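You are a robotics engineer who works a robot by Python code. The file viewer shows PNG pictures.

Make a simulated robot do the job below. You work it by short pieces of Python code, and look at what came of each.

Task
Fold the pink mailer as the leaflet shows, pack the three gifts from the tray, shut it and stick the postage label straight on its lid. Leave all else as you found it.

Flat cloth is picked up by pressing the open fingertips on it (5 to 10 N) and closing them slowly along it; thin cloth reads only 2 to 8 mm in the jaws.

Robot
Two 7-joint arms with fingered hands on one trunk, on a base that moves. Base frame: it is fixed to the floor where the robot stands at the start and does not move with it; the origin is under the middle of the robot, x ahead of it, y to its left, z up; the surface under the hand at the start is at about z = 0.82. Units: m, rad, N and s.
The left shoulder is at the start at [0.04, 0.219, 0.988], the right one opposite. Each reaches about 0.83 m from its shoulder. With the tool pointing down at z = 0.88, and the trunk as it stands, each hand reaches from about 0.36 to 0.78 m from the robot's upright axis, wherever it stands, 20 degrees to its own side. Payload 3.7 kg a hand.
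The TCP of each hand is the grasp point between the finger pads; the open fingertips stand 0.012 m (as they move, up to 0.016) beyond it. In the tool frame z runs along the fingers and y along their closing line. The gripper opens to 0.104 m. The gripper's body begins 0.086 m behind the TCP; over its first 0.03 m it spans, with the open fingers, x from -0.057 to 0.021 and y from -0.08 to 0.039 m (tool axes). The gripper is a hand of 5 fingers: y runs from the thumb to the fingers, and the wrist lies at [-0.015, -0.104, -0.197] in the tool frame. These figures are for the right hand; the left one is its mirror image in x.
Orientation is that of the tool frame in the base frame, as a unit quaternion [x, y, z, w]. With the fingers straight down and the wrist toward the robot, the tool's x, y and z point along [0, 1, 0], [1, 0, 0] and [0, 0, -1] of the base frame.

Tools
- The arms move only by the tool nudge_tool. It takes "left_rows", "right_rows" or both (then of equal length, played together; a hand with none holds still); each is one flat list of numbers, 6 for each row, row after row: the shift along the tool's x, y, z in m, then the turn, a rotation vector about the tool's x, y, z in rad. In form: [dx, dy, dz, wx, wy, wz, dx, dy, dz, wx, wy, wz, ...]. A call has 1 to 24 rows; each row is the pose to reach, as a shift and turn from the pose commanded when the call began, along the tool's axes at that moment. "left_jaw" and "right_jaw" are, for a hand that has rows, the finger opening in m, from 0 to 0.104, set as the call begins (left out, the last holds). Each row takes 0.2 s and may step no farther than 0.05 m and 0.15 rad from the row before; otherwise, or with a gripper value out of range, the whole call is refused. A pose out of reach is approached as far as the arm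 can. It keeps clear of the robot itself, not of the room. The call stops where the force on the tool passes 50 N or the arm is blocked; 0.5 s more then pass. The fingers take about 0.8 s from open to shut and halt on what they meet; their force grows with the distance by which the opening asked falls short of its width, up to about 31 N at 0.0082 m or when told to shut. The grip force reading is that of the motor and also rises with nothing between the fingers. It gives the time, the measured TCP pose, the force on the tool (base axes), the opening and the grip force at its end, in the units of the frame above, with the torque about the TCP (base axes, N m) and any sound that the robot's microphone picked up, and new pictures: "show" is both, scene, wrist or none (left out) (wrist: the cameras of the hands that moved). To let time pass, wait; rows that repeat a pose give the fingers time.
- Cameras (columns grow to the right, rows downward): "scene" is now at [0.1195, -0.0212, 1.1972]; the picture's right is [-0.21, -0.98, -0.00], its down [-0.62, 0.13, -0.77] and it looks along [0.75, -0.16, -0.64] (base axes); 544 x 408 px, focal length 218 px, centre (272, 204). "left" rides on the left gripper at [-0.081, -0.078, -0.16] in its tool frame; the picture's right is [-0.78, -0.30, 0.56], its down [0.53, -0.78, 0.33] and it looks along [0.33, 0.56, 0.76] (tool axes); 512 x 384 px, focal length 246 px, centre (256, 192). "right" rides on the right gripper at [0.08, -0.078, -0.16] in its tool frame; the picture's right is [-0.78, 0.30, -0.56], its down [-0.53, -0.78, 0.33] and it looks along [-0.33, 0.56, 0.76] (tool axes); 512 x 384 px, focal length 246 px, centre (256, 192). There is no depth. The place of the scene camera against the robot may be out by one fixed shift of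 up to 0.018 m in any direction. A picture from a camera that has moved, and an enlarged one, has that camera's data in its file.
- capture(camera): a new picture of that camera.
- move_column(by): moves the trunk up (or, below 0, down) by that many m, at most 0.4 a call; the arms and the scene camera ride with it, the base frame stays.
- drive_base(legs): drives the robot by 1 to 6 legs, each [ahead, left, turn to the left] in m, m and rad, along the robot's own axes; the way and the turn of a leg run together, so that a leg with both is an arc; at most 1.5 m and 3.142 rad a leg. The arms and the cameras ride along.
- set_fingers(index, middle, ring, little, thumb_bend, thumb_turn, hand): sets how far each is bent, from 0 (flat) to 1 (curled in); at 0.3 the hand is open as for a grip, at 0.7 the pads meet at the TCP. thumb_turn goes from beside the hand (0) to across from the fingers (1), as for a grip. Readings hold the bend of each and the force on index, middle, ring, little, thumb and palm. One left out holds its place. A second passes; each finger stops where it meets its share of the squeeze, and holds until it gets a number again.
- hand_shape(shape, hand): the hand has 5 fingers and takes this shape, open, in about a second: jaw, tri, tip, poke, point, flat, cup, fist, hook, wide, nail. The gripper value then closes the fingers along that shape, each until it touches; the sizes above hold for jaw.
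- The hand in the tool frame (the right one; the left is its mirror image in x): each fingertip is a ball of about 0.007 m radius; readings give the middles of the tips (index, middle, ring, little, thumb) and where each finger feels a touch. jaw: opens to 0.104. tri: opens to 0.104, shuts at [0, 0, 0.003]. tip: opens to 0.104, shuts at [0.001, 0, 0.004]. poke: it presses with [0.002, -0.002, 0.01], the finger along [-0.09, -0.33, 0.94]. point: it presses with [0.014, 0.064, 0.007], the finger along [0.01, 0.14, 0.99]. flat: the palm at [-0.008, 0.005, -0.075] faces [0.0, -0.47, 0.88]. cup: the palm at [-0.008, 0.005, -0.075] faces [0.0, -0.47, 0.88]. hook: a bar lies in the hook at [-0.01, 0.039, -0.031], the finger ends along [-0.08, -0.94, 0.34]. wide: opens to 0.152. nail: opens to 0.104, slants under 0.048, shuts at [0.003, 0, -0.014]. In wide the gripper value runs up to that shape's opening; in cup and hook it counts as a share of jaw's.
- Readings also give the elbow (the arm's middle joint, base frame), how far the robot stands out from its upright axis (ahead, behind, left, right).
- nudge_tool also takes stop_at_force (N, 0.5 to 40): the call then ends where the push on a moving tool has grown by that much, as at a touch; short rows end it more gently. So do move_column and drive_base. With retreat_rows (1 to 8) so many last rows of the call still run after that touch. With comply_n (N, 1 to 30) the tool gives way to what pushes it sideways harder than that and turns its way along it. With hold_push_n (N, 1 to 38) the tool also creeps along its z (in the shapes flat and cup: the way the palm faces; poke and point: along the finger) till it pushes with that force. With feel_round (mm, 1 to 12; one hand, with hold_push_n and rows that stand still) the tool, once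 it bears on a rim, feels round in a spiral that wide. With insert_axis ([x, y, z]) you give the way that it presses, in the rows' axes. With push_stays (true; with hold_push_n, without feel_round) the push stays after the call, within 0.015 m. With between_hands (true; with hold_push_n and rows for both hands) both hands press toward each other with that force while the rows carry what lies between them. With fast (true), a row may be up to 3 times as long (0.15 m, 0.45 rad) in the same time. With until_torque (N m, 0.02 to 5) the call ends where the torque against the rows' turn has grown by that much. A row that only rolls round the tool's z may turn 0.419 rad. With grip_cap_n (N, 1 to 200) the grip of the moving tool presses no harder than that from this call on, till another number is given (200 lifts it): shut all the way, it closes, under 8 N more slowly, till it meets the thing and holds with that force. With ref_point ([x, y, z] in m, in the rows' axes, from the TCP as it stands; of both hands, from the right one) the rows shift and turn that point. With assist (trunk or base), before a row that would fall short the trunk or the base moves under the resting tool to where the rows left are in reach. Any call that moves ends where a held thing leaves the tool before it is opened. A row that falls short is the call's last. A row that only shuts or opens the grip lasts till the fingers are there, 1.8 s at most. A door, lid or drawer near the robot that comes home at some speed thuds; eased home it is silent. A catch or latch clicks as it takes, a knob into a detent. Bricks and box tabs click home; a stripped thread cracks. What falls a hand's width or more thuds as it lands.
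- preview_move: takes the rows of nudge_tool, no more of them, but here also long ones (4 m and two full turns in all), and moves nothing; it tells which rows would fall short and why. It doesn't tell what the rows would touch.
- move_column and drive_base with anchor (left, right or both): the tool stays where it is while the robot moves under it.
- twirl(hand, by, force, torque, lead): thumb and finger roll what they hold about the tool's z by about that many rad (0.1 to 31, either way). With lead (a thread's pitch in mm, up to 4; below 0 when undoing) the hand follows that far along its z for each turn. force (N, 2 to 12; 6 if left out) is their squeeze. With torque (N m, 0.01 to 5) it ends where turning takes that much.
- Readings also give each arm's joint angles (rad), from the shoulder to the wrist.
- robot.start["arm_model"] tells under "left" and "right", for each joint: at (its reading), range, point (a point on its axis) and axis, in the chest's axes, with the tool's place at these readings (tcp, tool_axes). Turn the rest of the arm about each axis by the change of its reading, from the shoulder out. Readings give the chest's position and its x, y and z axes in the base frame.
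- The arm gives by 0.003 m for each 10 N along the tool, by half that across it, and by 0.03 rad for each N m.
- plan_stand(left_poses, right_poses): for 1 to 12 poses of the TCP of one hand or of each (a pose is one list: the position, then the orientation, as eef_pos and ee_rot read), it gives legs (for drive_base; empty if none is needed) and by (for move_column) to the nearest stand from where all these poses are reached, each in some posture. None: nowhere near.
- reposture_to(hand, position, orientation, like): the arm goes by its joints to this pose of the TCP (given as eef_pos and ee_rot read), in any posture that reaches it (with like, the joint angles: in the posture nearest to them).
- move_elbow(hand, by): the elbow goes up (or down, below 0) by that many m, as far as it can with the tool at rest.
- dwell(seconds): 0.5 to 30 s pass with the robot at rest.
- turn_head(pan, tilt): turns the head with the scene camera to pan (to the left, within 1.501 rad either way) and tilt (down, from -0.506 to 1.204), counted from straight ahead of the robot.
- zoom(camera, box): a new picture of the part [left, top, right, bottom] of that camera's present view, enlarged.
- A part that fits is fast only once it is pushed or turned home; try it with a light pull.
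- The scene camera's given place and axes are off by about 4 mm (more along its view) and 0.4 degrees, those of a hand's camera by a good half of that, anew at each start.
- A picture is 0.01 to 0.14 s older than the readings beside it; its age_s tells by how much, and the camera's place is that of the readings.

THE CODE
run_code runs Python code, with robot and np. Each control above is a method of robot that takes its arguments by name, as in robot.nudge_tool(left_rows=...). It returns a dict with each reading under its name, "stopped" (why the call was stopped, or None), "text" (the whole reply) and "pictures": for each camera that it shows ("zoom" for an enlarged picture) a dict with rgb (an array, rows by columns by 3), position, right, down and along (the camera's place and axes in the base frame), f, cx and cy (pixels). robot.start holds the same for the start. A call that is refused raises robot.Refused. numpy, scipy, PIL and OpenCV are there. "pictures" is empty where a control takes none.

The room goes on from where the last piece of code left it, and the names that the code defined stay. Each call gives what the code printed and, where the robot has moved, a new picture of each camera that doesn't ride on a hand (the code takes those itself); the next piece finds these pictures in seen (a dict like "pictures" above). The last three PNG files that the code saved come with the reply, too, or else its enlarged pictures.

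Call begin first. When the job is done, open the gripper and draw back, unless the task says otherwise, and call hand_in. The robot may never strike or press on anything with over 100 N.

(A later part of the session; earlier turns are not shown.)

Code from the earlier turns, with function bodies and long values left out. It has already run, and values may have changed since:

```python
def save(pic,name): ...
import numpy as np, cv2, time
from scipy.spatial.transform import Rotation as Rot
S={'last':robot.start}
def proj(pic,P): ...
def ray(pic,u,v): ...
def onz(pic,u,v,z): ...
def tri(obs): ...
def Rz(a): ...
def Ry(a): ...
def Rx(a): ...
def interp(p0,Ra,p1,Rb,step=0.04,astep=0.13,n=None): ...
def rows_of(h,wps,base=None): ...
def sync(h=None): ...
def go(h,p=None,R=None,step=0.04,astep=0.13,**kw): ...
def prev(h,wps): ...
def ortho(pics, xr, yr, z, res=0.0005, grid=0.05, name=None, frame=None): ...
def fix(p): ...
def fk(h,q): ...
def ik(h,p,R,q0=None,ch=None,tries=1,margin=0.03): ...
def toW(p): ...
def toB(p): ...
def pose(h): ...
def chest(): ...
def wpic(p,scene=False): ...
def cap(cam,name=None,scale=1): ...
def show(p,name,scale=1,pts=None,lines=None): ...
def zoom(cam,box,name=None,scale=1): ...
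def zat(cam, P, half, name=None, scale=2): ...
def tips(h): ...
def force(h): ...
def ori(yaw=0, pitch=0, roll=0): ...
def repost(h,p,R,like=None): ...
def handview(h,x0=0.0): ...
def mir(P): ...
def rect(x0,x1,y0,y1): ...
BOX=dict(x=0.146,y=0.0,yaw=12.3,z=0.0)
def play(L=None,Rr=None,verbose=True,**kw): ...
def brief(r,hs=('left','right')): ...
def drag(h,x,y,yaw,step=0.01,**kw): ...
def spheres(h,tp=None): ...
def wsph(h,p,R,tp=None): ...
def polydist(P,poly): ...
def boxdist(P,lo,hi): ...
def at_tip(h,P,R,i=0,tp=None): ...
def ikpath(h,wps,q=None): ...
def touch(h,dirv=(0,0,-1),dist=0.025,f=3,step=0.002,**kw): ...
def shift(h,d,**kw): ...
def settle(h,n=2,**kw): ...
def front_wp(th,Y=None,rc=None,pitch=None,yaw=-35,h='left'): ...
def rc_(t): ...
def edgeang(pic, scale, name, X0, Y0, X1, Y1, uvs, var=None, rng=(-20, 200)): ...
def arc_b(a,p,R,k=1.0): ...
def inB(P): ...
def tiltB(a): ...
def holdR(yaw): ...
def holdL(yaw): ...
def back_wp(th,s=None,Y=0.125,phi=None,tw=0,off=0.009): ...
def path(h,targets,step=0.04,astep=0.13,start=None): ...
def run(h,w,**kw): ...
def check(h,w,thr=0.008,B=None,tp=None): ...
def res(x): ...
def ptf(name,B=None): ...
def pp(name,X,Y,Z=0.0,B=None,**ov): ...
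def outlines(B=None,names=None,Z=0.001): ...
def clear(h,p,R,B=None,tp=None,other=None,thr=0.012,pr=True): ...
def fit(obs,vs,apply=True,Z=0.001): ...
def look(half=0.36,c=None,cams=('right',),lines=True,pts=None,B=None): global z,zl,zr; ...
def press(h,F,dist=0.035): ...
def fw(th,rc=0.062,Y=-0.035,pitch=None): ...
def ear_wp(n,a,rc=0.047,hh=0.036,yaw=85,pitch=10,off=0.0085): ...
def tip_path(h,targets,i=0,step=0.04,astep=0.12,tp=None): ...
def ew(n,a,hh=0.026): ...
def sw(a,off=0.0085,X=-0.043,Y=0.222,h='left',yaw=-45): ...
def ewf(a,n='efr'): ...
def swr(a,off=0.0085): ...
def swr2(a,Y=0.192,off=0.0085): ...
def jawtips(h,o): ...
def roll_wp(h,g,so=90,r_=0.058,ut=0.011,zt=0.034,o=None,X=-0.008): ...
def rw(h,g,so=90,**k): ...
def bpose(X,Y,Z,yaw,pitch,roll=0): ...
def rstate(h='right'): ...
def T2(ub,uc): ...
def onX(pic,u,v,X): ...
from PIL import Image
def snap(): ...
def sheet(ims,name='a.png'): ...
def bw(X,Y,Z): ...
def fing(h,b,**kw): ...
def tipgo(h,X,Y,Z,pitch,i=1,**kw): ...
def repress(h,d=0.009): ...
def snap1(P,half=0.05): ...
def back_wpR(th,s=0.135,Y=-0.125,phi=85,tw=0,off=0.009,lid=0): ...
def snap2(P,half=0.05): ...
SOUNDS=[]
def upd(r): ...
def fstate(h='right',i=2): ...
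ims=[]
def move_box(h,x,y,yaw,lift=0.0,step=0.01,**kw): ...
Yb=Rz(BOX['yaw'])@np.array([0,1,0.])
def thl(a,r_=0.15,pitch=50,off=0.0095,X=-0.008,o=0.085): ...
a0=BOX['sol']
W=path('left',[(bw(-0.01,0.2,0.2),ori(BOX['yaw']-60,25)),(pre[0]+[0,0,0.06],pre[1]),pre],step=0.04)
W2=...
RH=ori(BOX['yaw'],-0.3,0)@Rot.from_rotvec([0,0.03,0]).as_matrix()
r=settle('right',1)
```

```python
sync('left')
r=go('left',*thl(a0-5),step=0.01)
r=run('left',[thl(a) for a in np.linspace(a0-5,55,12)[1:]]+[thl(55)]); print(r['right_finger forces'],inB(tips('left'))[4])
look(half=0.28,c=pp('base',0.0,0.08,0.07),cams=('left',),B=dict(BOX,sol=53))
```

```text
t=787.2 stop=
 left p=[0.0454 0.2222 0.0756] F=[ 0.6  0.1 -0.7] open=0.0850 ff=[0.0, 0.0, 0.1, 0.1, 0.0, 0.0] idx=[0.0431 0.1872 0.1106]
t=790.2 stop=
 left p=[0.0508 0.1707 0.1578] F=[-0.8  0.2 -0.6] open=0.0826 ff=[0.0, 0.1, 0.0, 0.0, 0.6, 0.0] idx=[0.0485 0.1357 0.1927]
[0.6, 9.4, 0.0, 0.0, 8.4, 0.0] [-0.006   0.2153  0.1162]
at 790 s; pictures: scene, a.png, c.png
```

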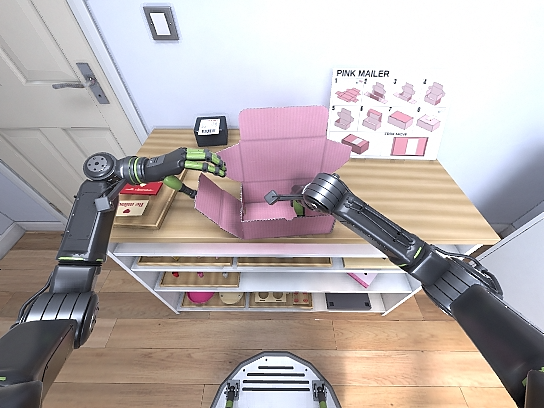

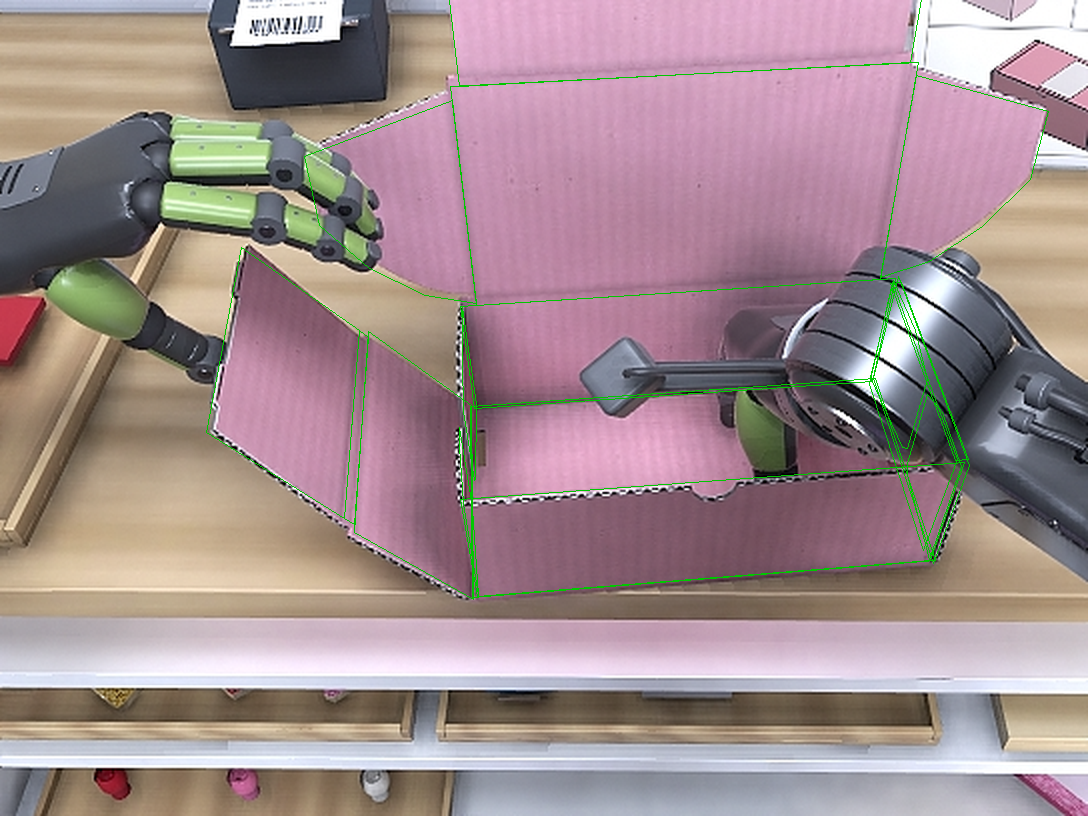

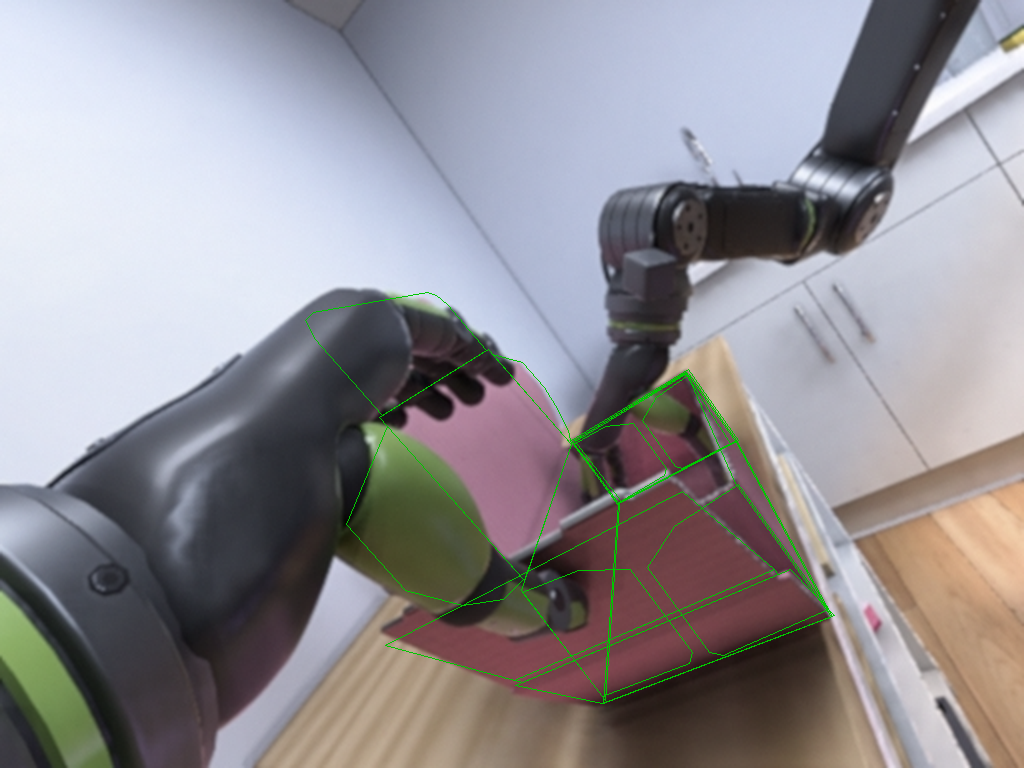

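```python
r=run('left',[thl(a) for a in np.linspace(55,96,13)[1:]]+[thl(96)]); print(r['right_finger forces'],inB(tips('left'))[4])
z=zat('scene',pp('base',0.0,0.1,0.09),0.16); show(z,'b.png',2)
r=run('left',[thl(a) for a in np.linspace(96,40,12)[1:]]); 
r=shift('left',0.05*Yb+np.array([0,0,0.0]),step=0.02)
z=zat('scene',pp('base',0.0,0.12,0.07),0.22); show(z,'a.png',2,lines=outlines(dict(BOX,sol=46)))
```

```text
t=794.0 stop=
 left p=[0.0607 0.0715 0.1906] F=[1.  1.8 0.6] open=0.0865 ff=[0.1, 0.0, 0.0, 0.0, 0.9, 0.0] idx=[0.0584 0.0364 0.2255]
[0.2, 9.1, 0.1, 0.1, 9.6, 0.1] [-0.0064  0.1156  0.149 ]
t=796.8 stop=
 left p=[0.0491 0.1991 0.1297] F=[ 0.1 -0.   0. ] open=0.0823 ff=[0.0, 0.0, 0.0, 0.0, 0.1, 0.0] idx=[0.0468 0.1642 0.1647]
t=797.8 stop=
 left p=[0.0453 0.2493 0.1288] F=[ 0.5 -0.3  0.2] open=0.0823 ff=[0.1, 0.0, 0.1, 0.1, 0.0, 0.1] idx=[0.0429 0.2144 0.1638]
at 798 s; pictures: scene, b.png, a.png
```

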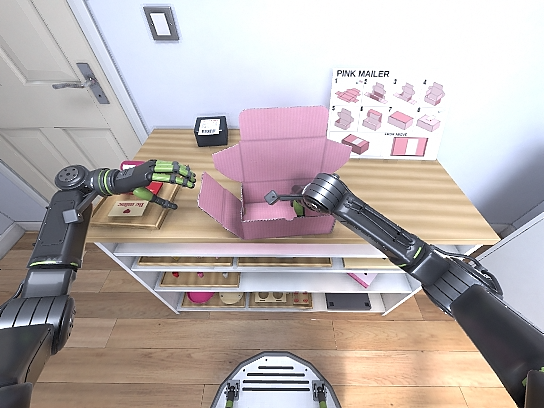

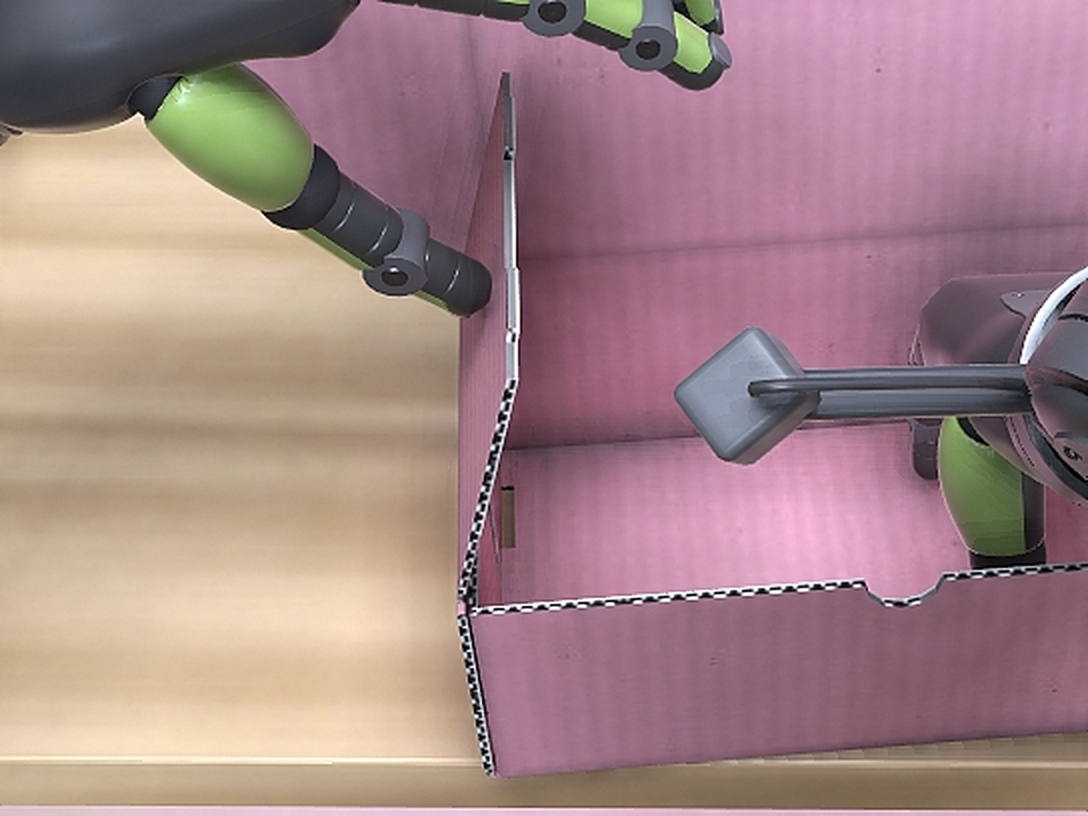

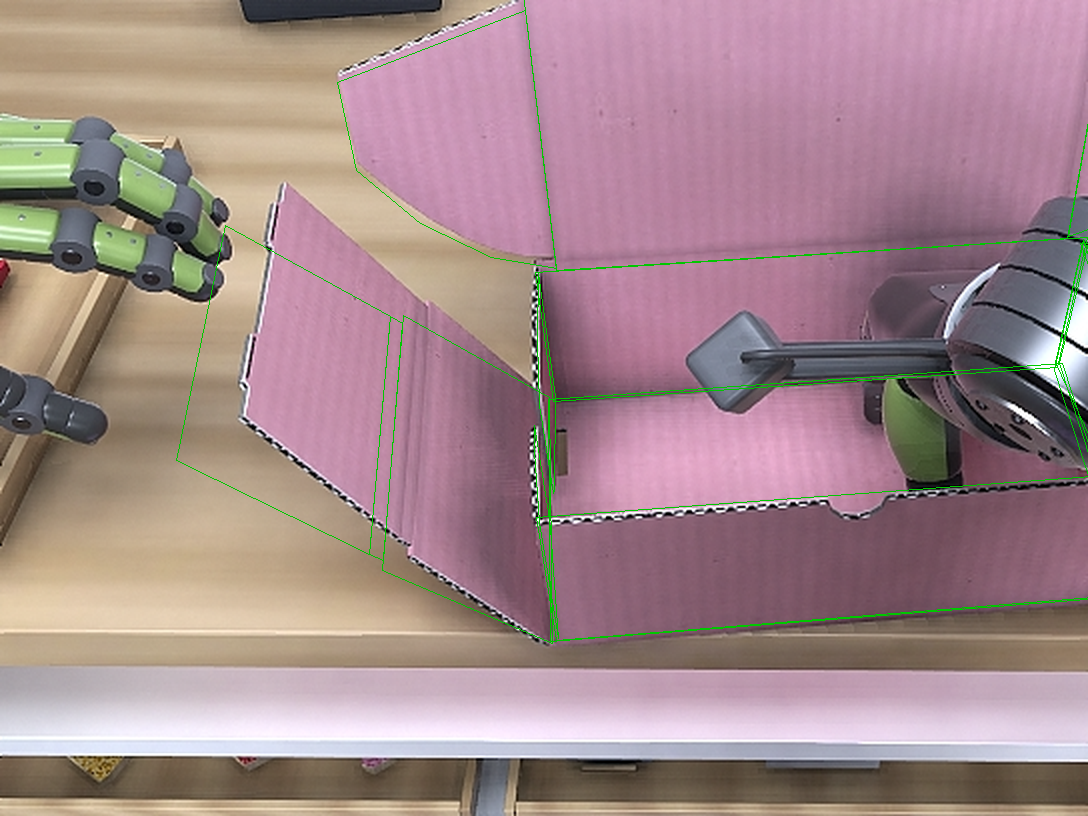

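```python
BOX.update(sol=57,spl=1,sil=2)
w0=rw('left',0,53,o=0.085)
W=path('left',[(w0[0]+Yb*0.04+[0,0,0.02],w0[1]),(w0[0]+Yb*0.025,w0[1]),w0],step=0.02); check('left',W,thr=0.008)
w1=[rw('left',np.interp(s,[50,88],[0,14]),s,o=0.085) for s in np.linspace(53,88,10)[1:]]
w2=[rw('left',g,90,r_=0.056,o=0.085) for g in np.linspace(14,82,14)[1:]]
for (p,R) in w1[::4]+w2[::4]: print(clear('left',p,R,B=dict(BOX,sol=90,spl=45,sil=45),pr=False,thr=0.006),'%.3f'%ik('left',p,R)[0])
r=run('left',W)
if not r['bad']:
    r=run('left',w1+[w1[-1]]); print(r['right_finger forces'])
look(half=0.22,c=pp('base',0.0,0.1,0.07),cams=('left',),B=dict(BOX,sol=88,spl=7,sil=7))
```

```text
every row is in reach
 0.000
 0.000
 0.000
 0.000
 0.000
efl:thumbtip 5 sol:thumbtip 5 0.000
efl:thumbtip 1 sol:thumbtip 2 0.000
t=799.6 stop=
 left p=[0.0438 0.2355 0.0758] F=[-0.7  0.1  0.2] open=0.0823 ff=[0.0, 0.0, 0.1, 0.1, 0.0, 0.1] idx=[0.0415 0.2016 0.1118]
t=801.9 stop=
 left p=[0.0541 0.1392 0.1089] F=[-0.9  0.8  0.2] open=0.0833 ff=[0.9, 0.0, 0.0, 0.0, 0.0, 0.1] idx=[0.0533 0.1057 0.1453]
[0.2, 8.9, 0.0, 0.1, 9.4, 0.1]
at 802 s; pictures: scene, a.png, c.png
```

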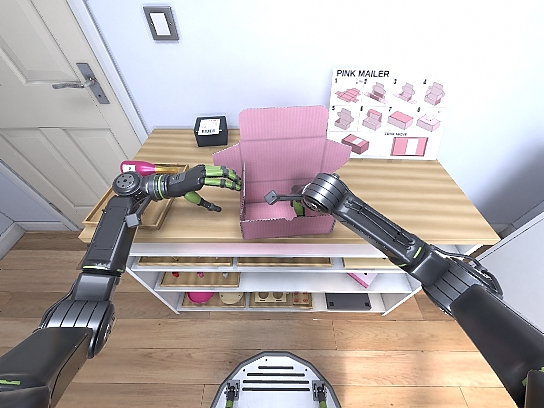

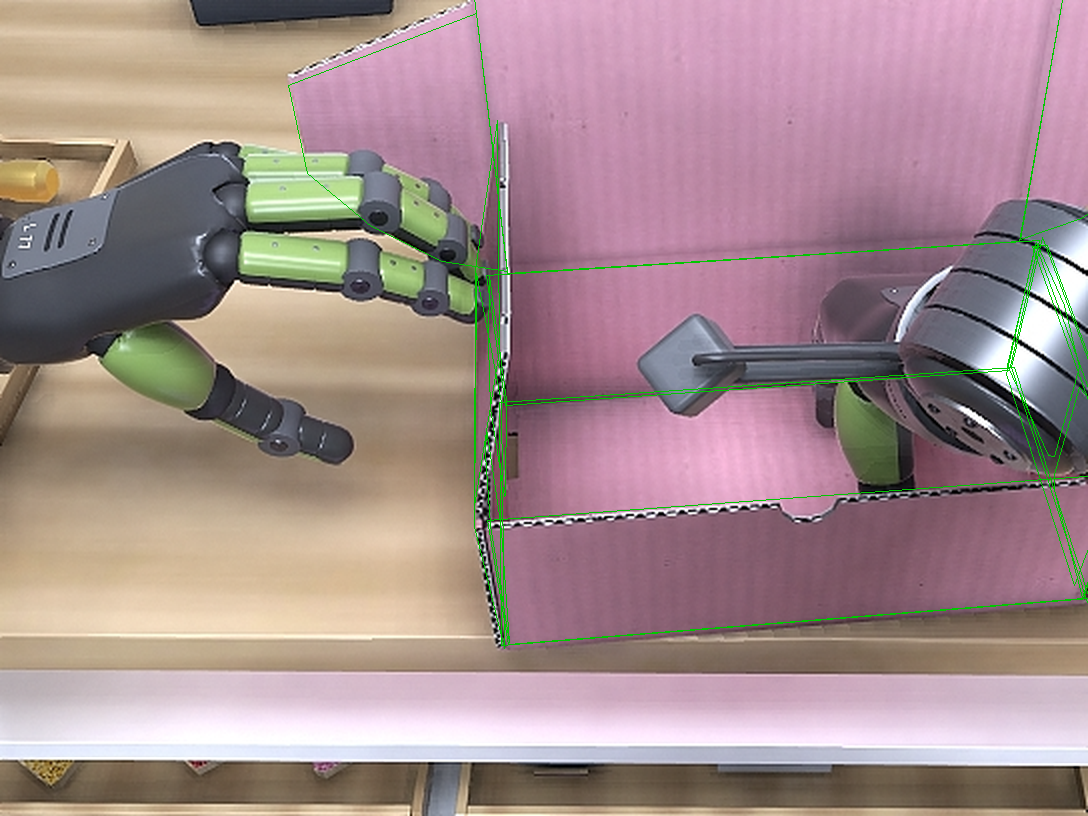

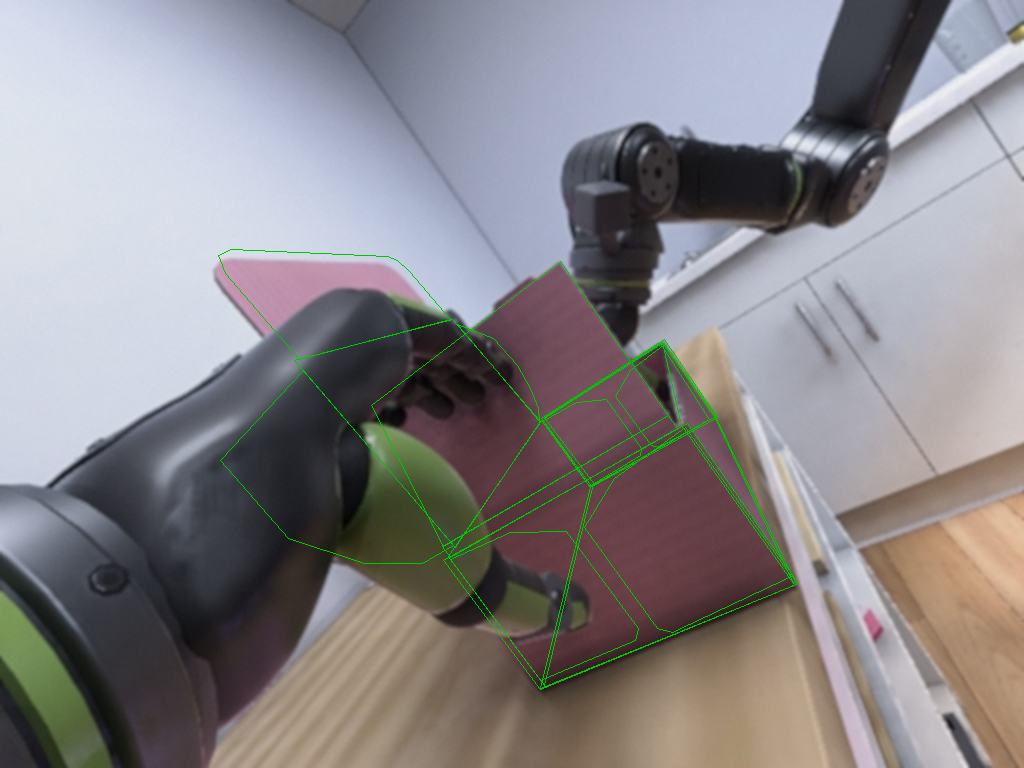

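```python
for g in (30,45,60,75,90): print(g,clear('right',*pose('right'),B=dict(BOX,sol=90,spl=g/2,sil=g/2),pr=False,thr=0.02))
def lstate():
    r=S['last']; t=inB(tips('left'))
    print('  open %.4f'%r['left_opening'],'F',force('left').round(1),'ff',r['left_finger forces'],'mid',t[1],'thumb',t[4],'R',force('right').round(1))
r=run('left',w2[:7]+[w2[6]],verbose=False); lstate()
r=run('left',w2[7:]+[w2[-1]],verbose=False); lstate()
for g in [92,102,112]:
    p,R,o,pitch,ov=roll_wp('left',g)
    r=go('left',p,R,step=0.005,left_jaw=float(o),verbose=False); r=settle('left',1,verbose=False); print(g); lstate()
    if r['bad'] or sum(r['left_finger forces'][:4])>5: break
look(half=0.18,c=pp('base',0.0,0.08,0.07),cams=('left','right'),lines=False)
```

```text
30 base:thumbtip 0 f:thumb1 0 b:middle1 1 lid:middle1 14 table:thumbtip 2
45 base:thumbtip 0 f:thumb1 0 b:middle1 1 lid:middle1 14 table:thumbtip 2
60 base:thumbtip 0 f:thumb1 0 b:middle1 1 lid:middle1 14 table:thumbtip 2
75 base:thumbtip 0 f:thumb1 0 b:middle1 1 lid:middle1 14 table:thumbtip 2
90 base:thumbtip 0 f:thumb1 0 b:middle1 1 lid:middle1 14 table:thumbtip 2
  open 0.0844 F [0.1 1.7 1.3] ff [0.0, 1.8, 0.1, 0.0, 0.0, 0.0] mid [0.0033 0.0809 0.1305] thumb [-0.0073  0.1439  0.0518] R [-0.  -0.7 18.6]
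  open 0.0828 F [-0.1  1.3  1.2] ff [0.7, 0.8, 0.0, 0.0, 0.0, 0.0] mid [0.0057 0.065  0.1009] thumb [-0.0052  0.1336  0.03  ] R [-0.3  0.2 18.1]
92
  open 0.0778 F [-0.4  0.7  1.6] ff [0.8, 0.4, 0.1, 0.1, 0.0, 0.0] mid [0.006  0.0602 0.0907] thumb [-0.005   0.134   0.0321] R [ 0.1 -0.2 18.4]
102
  open 0.0715 F [-0.9 -0.9  0.9] ff [0.5, 1.0, 0.0, 0.1, 0.1, 0.1] mid [0.0057 0.0608 0.0801] thumb [-0.006   0.1351  0.0314] R [ 0.3  0.8 18.1]
112
  open 0.0616 F [-0.9  0.3  0. ] ff [1.0, 0.0, 0.2, 0.0, 1.4, 0.2] mid [0.006  0.0625 0.0698] thumb [-0.0049  0.133   0.033 ] R [ 0.6 -0.1 18.1]
at 810 s; pictures: scene, a.png, b.png, c.png
```

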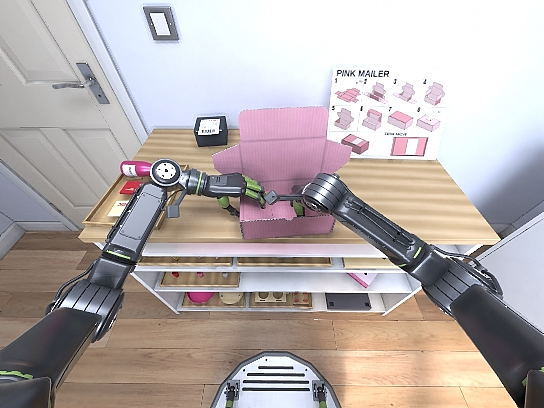

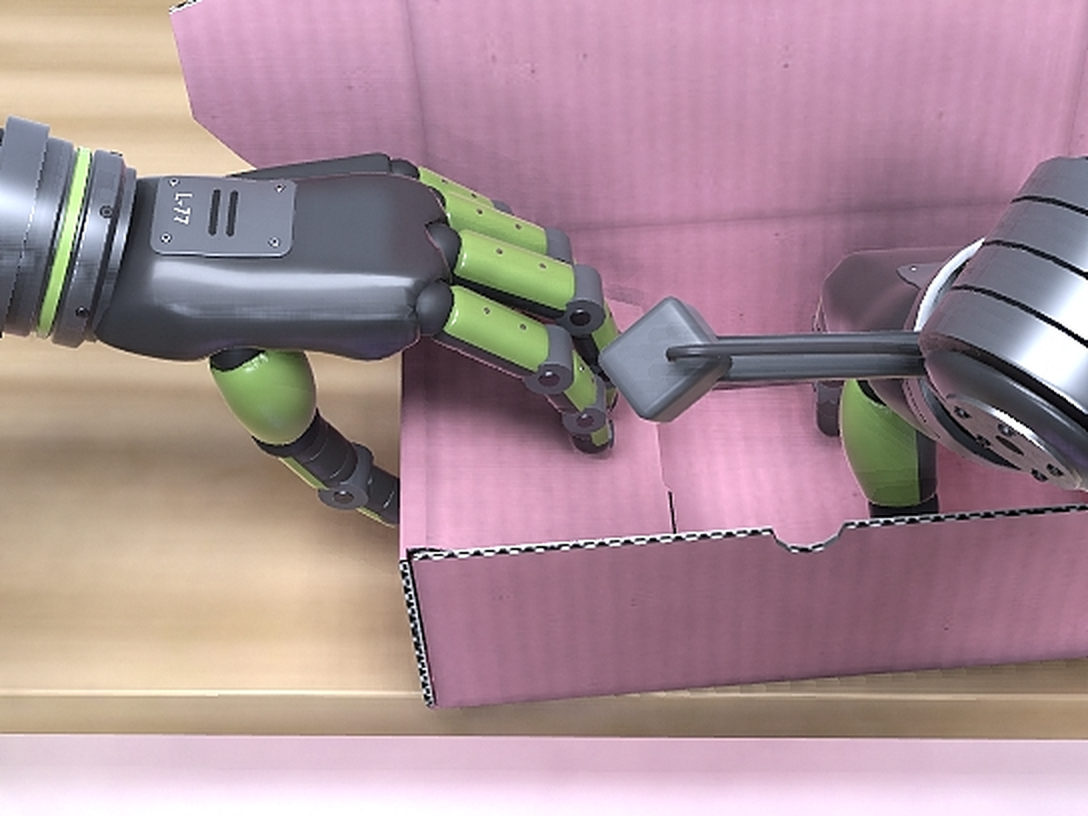

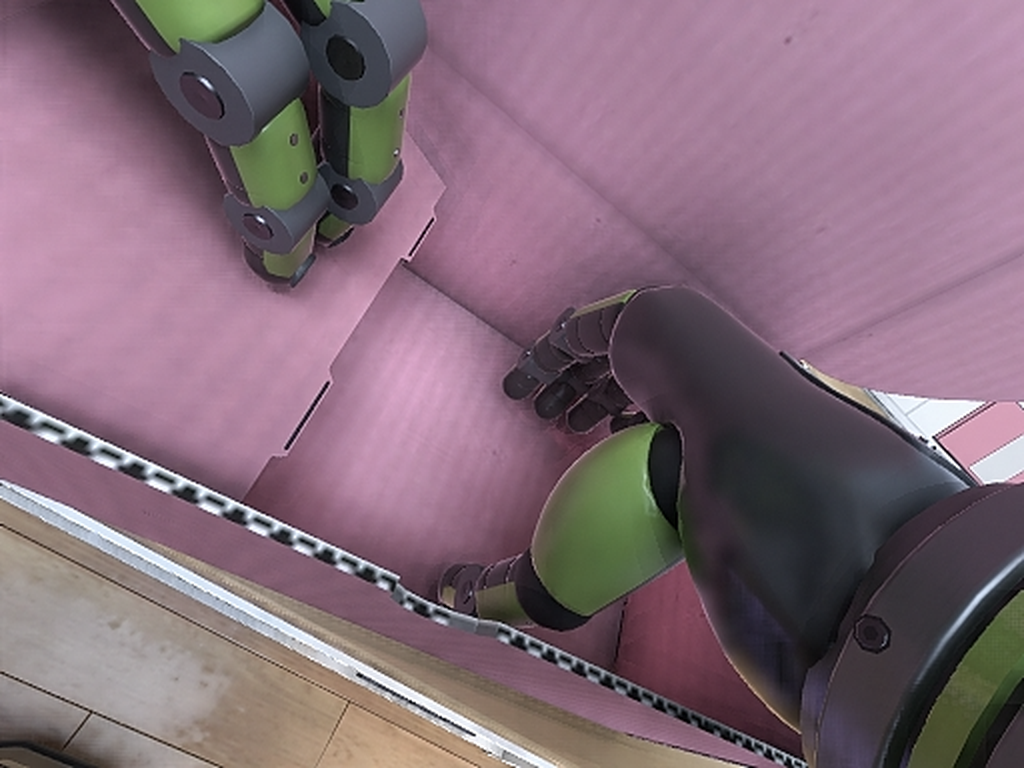

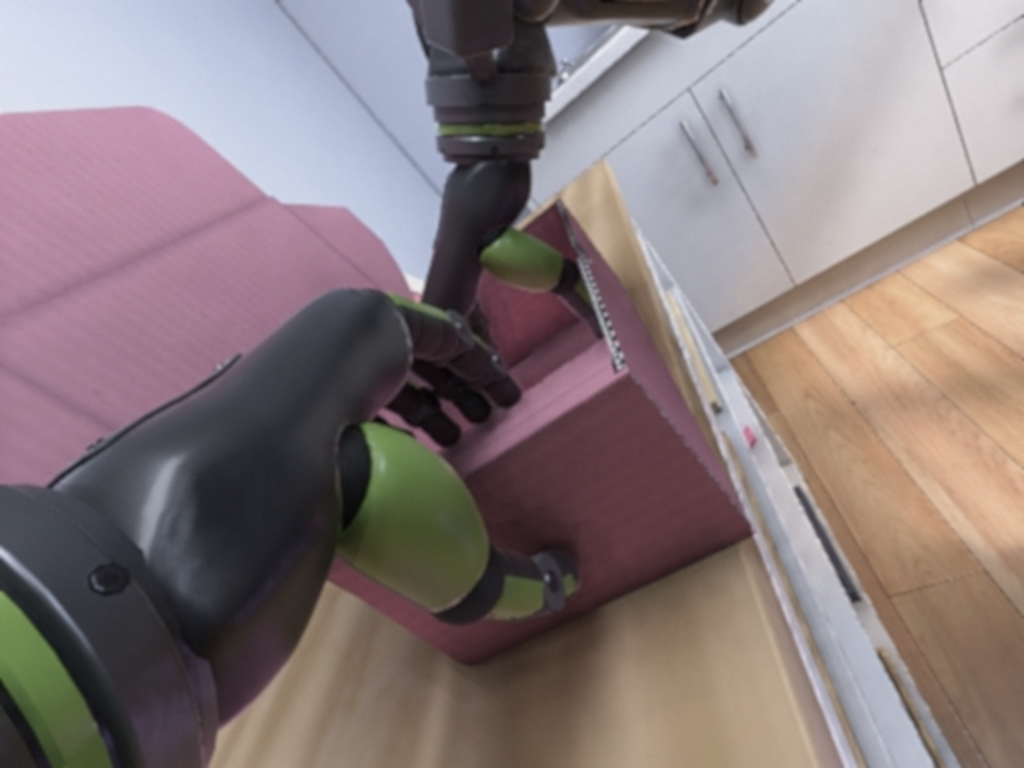

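```python
PcL=pp('sol',-0.058,0.207,sol=90)
def snapL():
    c_=zat('scene',PcL,0.04); l_=zat('right',bw(0.0,0.105,0.005),0.05)
    ims.append((Image.fromarray(c_['rgb']).resize((480,360)),Image.fromarray(l_['rgb']).resize((480,360))))
for g in [124,136,148]:
    p,R,o,pitch,ov=roll_wp('left',g,r_=0.06,zt=0.03)
    r=go('left',p,R,step=0.005,left_jaw=float(o),verbose=False); r=settle('left',1,verbose=False); print(g); lstate()
    if r['bad'] or sum(r['left_finger forces'][:4])>5: break
ims=[]
if not r['bad']:
  for o,Z in [(0.034,0.028),(0.026,0.025),(0.018,0.024),(0.011,0.024),(0.0,0.024)]:
    p,R=bpose(-0.008,min(0.1315-0.0075-o/2+0.001,0.1205),Z,-90,2)
    r=go('left',p,R,step=0.002,left_jaw=o,verbose=False); r=settle('left',2,verbose=False); print(o); lstate()
    if o<0.03: snapL()
    if r['bad'] or r['left_grasp_force']>15: break
  sheet(ims)
```

```text
124
  open 0.0618 F [ 0.1 -0.1  1.5] ff [0.8, 0.2, 0.7, 0.0, 0.1, 0.0] mid [0.005  0.0631 0.0598] thumb [-0.0038  0.1354  0.0295] R [ 0.6 -0.5 19. ]
136
  open 0.0473 F [0.6 0.7 1.1] ff [1.3, 0.3, 0.0, 0.0, 2.3, 0.1] mid [0.0045 0.0696 0.0453] thumb [-0.006   0.1314  0.0289] R [-1.2 -0.3 17.8]
148
  open 0.0377 F [0.6 1.4 2.5] ff [0.9, 0.2, 0.0, 0.0, 1.6, 0.0] mid [0.0043 0.0779 0.0377] thumb [-0.0062  0.1308  0.0302] R [-0.2  0.6 19.1]
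0.034
  open 0.0336 F [-0.5  0.6  0.6] ff [0.9, 0.1, 0.0, 0.0, 1.4, 0.0] mid [0.0054 0.0831 0.0233] thumb [-0.0058  0.1313  0.022 ] R [ 0.2  0.2 18.9]
0.026
  open 0.0262 F [-0.1  1.7  3.5] ff [3.0, 1.2, 0.0, 0.1, 4.9, 0.1] mid [0.0062 0.0895 0.0208] thumb [-0.0051  0.1303  0.0196] R [ 0.1 -0.3 18.1]
0.018
  open 0.0223 F [ 1.6 -0.6  3.2] ff [8.3, 3.9, 0.7, 0.0, 11.5, 0.0] mid [0.0038 0.0977 0.0195] thumb [-0.0074  0.1315  0.0195] R [-0.6 -0.5 18.5]
at 821 s; pictures: scene, a.png
```

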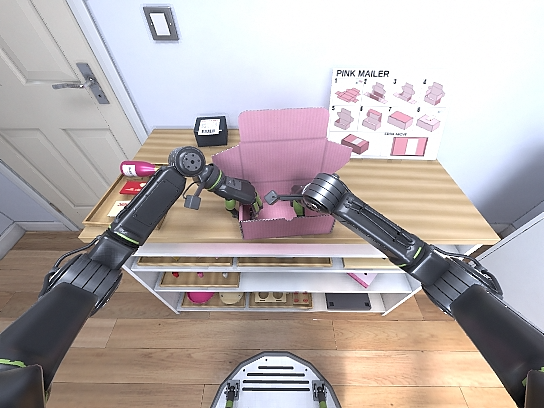

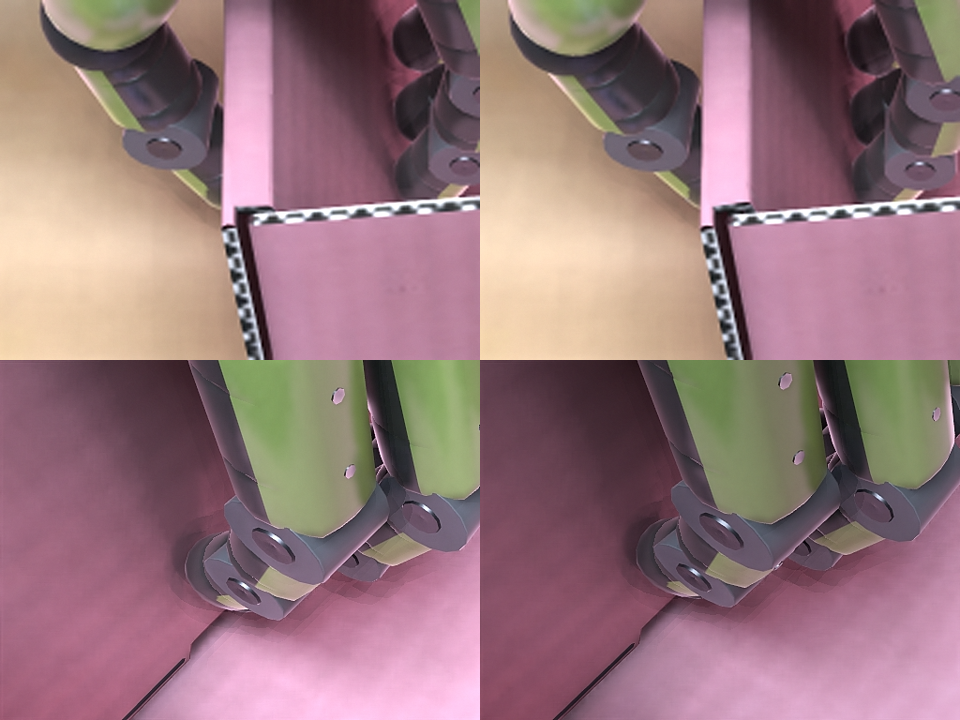

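```python
ims=[]
for o,Y in [(0.012,0.117),(0.005,0.119),(0.0,0.1195)]:
    p,R=bpose(-0.008,Y,0.024,-90,2)
    r=go('left',p,R,step=0.002,left_jaw=o,verbose=False,grip_cap_n=200); r=settle('left',3,verbose=False); print(o); lstate()
    snapL()
    if r['bad']: break
sheet(ims); print(SOUNDS)
```

```text
SOUND 822.4 heard: click, click
 >> ['heard: click, click']
0.012
  open 0.0127 F [0.7 3.5 1.7] ff [3.8, 0.4, 0.0, 0.4, 8.1, 0.0] mid [0.0043 0.1074 0.0205] thumb [-0.0063  0.1272  0.0205] R [ 0.4 -0.7 19.6]
  SOUND 823.1 heard: click, click
 >> ['heard: click, click']
0.005
  open 0.0088 F [-0.7  0.5  3. ] ff [6.0, 2.2, 0.7, 0.8, 10.7, 0.1] mid [0.0045 0.1067 0.0201] thumb [-0.006   0.1256  0.0204] R [ 0.  -1.  18.2]
0.0
  open 0.0058 F [ 3.3 -1.1  1.6] ff [16.1, 6.8, 2.5, 2.6, 26.8, 0.1] mid [0.006  0.109  0.0185] thumb [-0.0063  0.1266  0.0187] R [-0.9  0.  18.7]
[(822.4, 'heard: click, click'), (823.1, 'heard: click, click')]
at 825 s; pictures: scene, a.png
```

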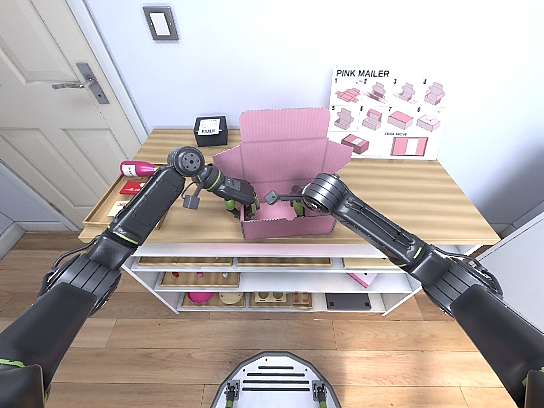

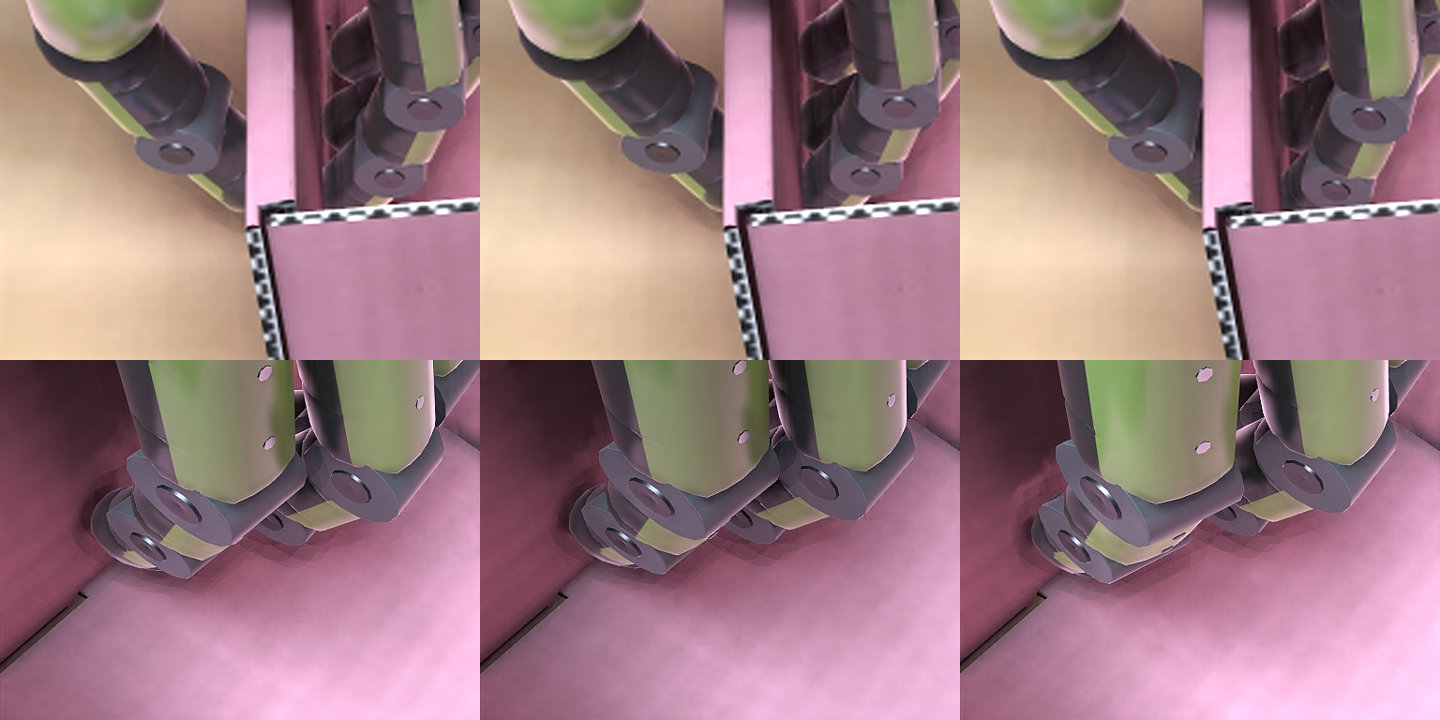

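```python
r=settle('left',3,left_jaw=0.03,verbose=False); sync('left')
r=shift('left',[0,0,0.10],step=0.02,verbose=False); r=shift('left',0.08*Yb,verbose=False)
sync('right'); r=shift('right',[0,0,0.025],step=0.006,verbose=False); sync('right'); r=settle('right',3,right_jaw=0.04,verbose=False)
BOX.update(sol=90,spl=90,sil=90)
pR,RR=bpose(0.003,-0.02,0.04,30,0)
r=go('right',pR,RR)
zr=cap('right'); show(zr,'a.png',2,lines=outlines())
a=zat('right',pp('base',0.0,0.117,0.002),0.07); show(a,'b.png',2)
a=zat('right',pp('base',0.036,0.117,0.002),0.022); show(a,'c.png',2)
```

```text
t=833.8 stop=
 right p=[ 0.0822 -0.0324  0.0411] F=[ 0.4 -0.3  0.6] open=0.0395 ff=[0.0, 0.0, 0.1, 0.0, 0.0, 0.0] idx=[ 0.1006 -0.0116  0.0376]
at 834 s; pictures: scene, a.png, b.png, c.png
```

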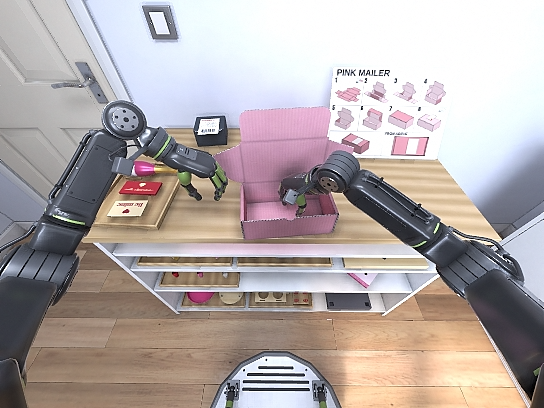

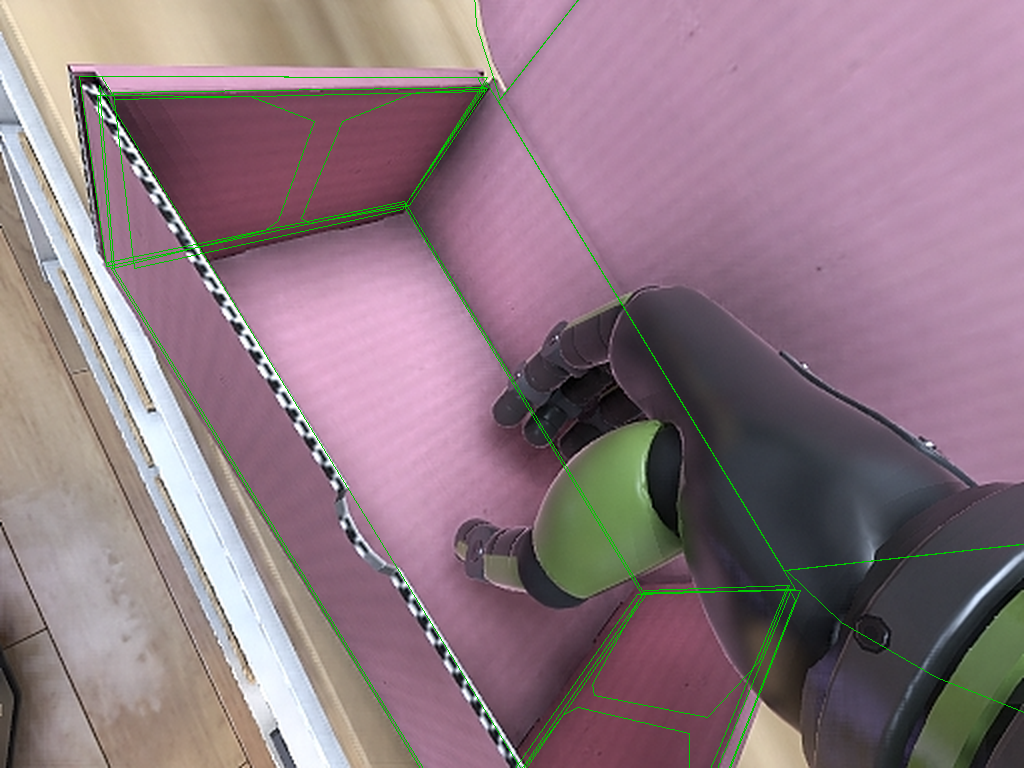

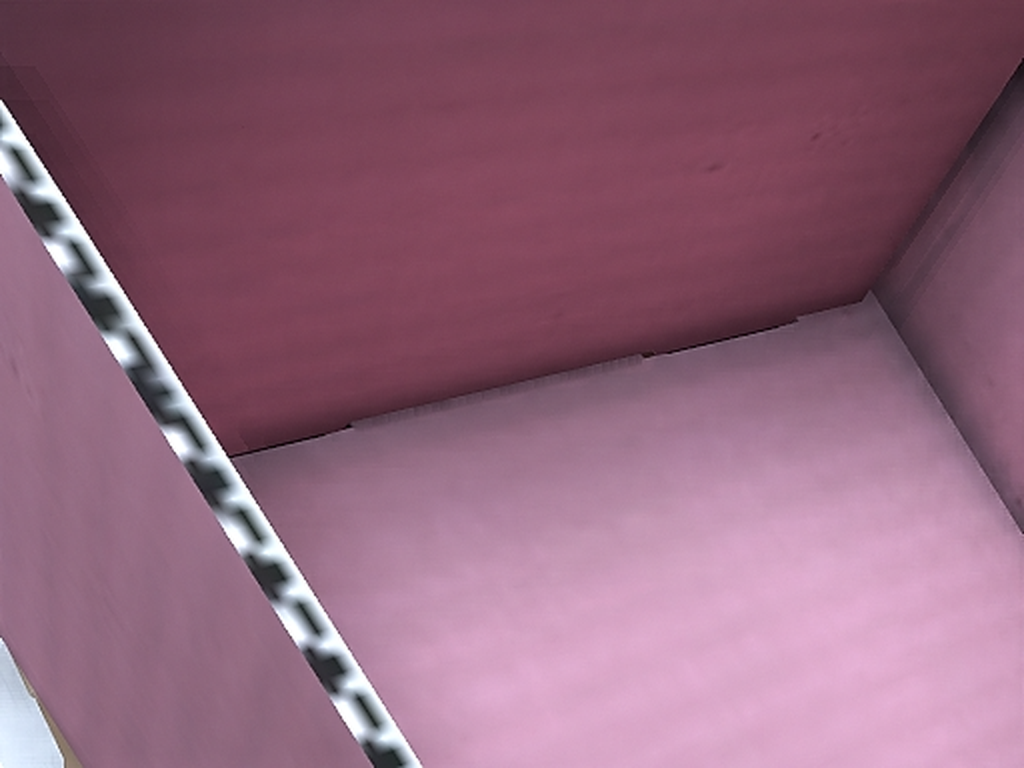

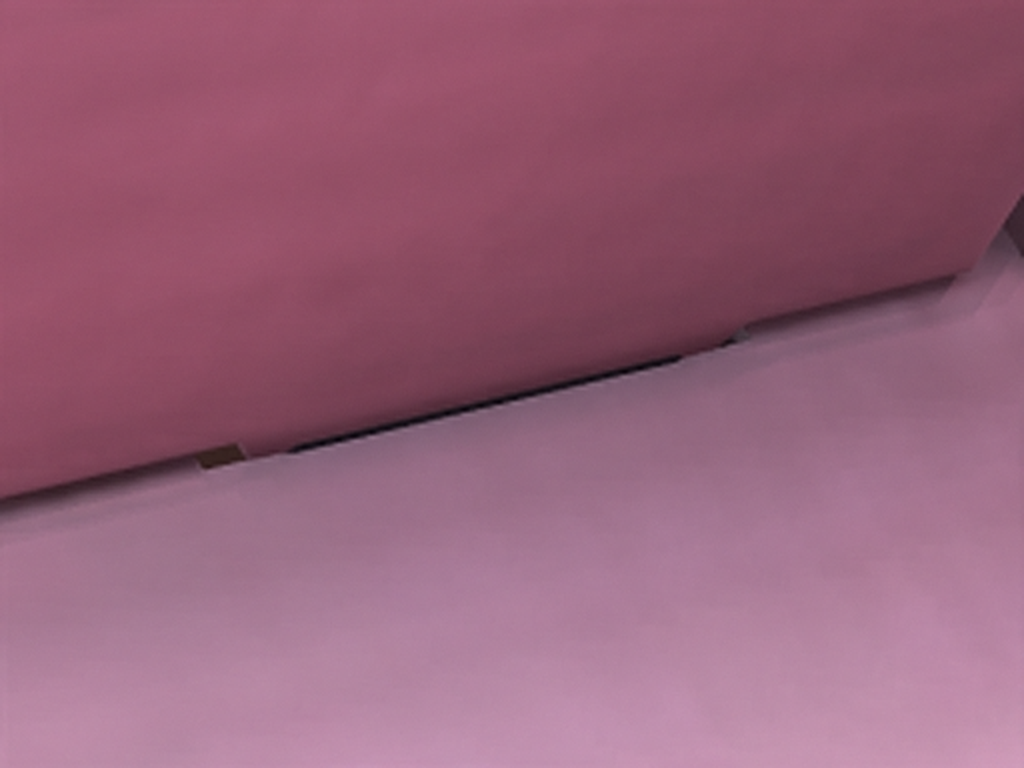

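```python
W=path('right',[(bw(-0.008,-0.03,0.05),ori(BOX['yaw']+15,0)),(bw(-0.015,-0.04,0.14),ori(BOX['yaw']+15,0)),(bw(-0.02,-0.25,0.15),ori(BOX['yaw']+50,15))],step=0.035); check('right',W,tp=jawtips('right',0.04))
r=run('right',W)
W=path('left',[(np.array([0.09,0.42,0.15]),ori(-15,15))]); check('left',W)
r=run('left',W,left_jaw=0.09)
z=zat('scene',np.array([0.18,0.48,0.02]),0.18); show(z,'a.png',2)
zl=cap('left'); show(zl,'b.png',2)
```

```text
0 [ 0.078  -0.0362  0.0448] b:ring1 7 lid:ring1 7
2 [ 0.0713 -0.0436  0.0515] f:thumb2 8
every row is in reach
t=837.5 stop=
 right p=[ 0.0823 -0.2648  0.1514] F=[0.  0.8 0.5] open=0.0396 ff=[0.1, 0.0, 0.1, 0.0, 0.1, 0.0] idx=[ 0.0925 -0.239   0.1552]
every row is in reach
t=840.6 stop=
 left p=[0.0906 0.4204 0.1504] F=[-0.1 -0.2 -0.4] open=0.0899 ff=[0.0, 0.1, 0.0, 0.0, 0.0, 0.0] idx=[0.1386 0.4017 0.1596]
at 841 s; pictures: scene, a.png, b.png
```

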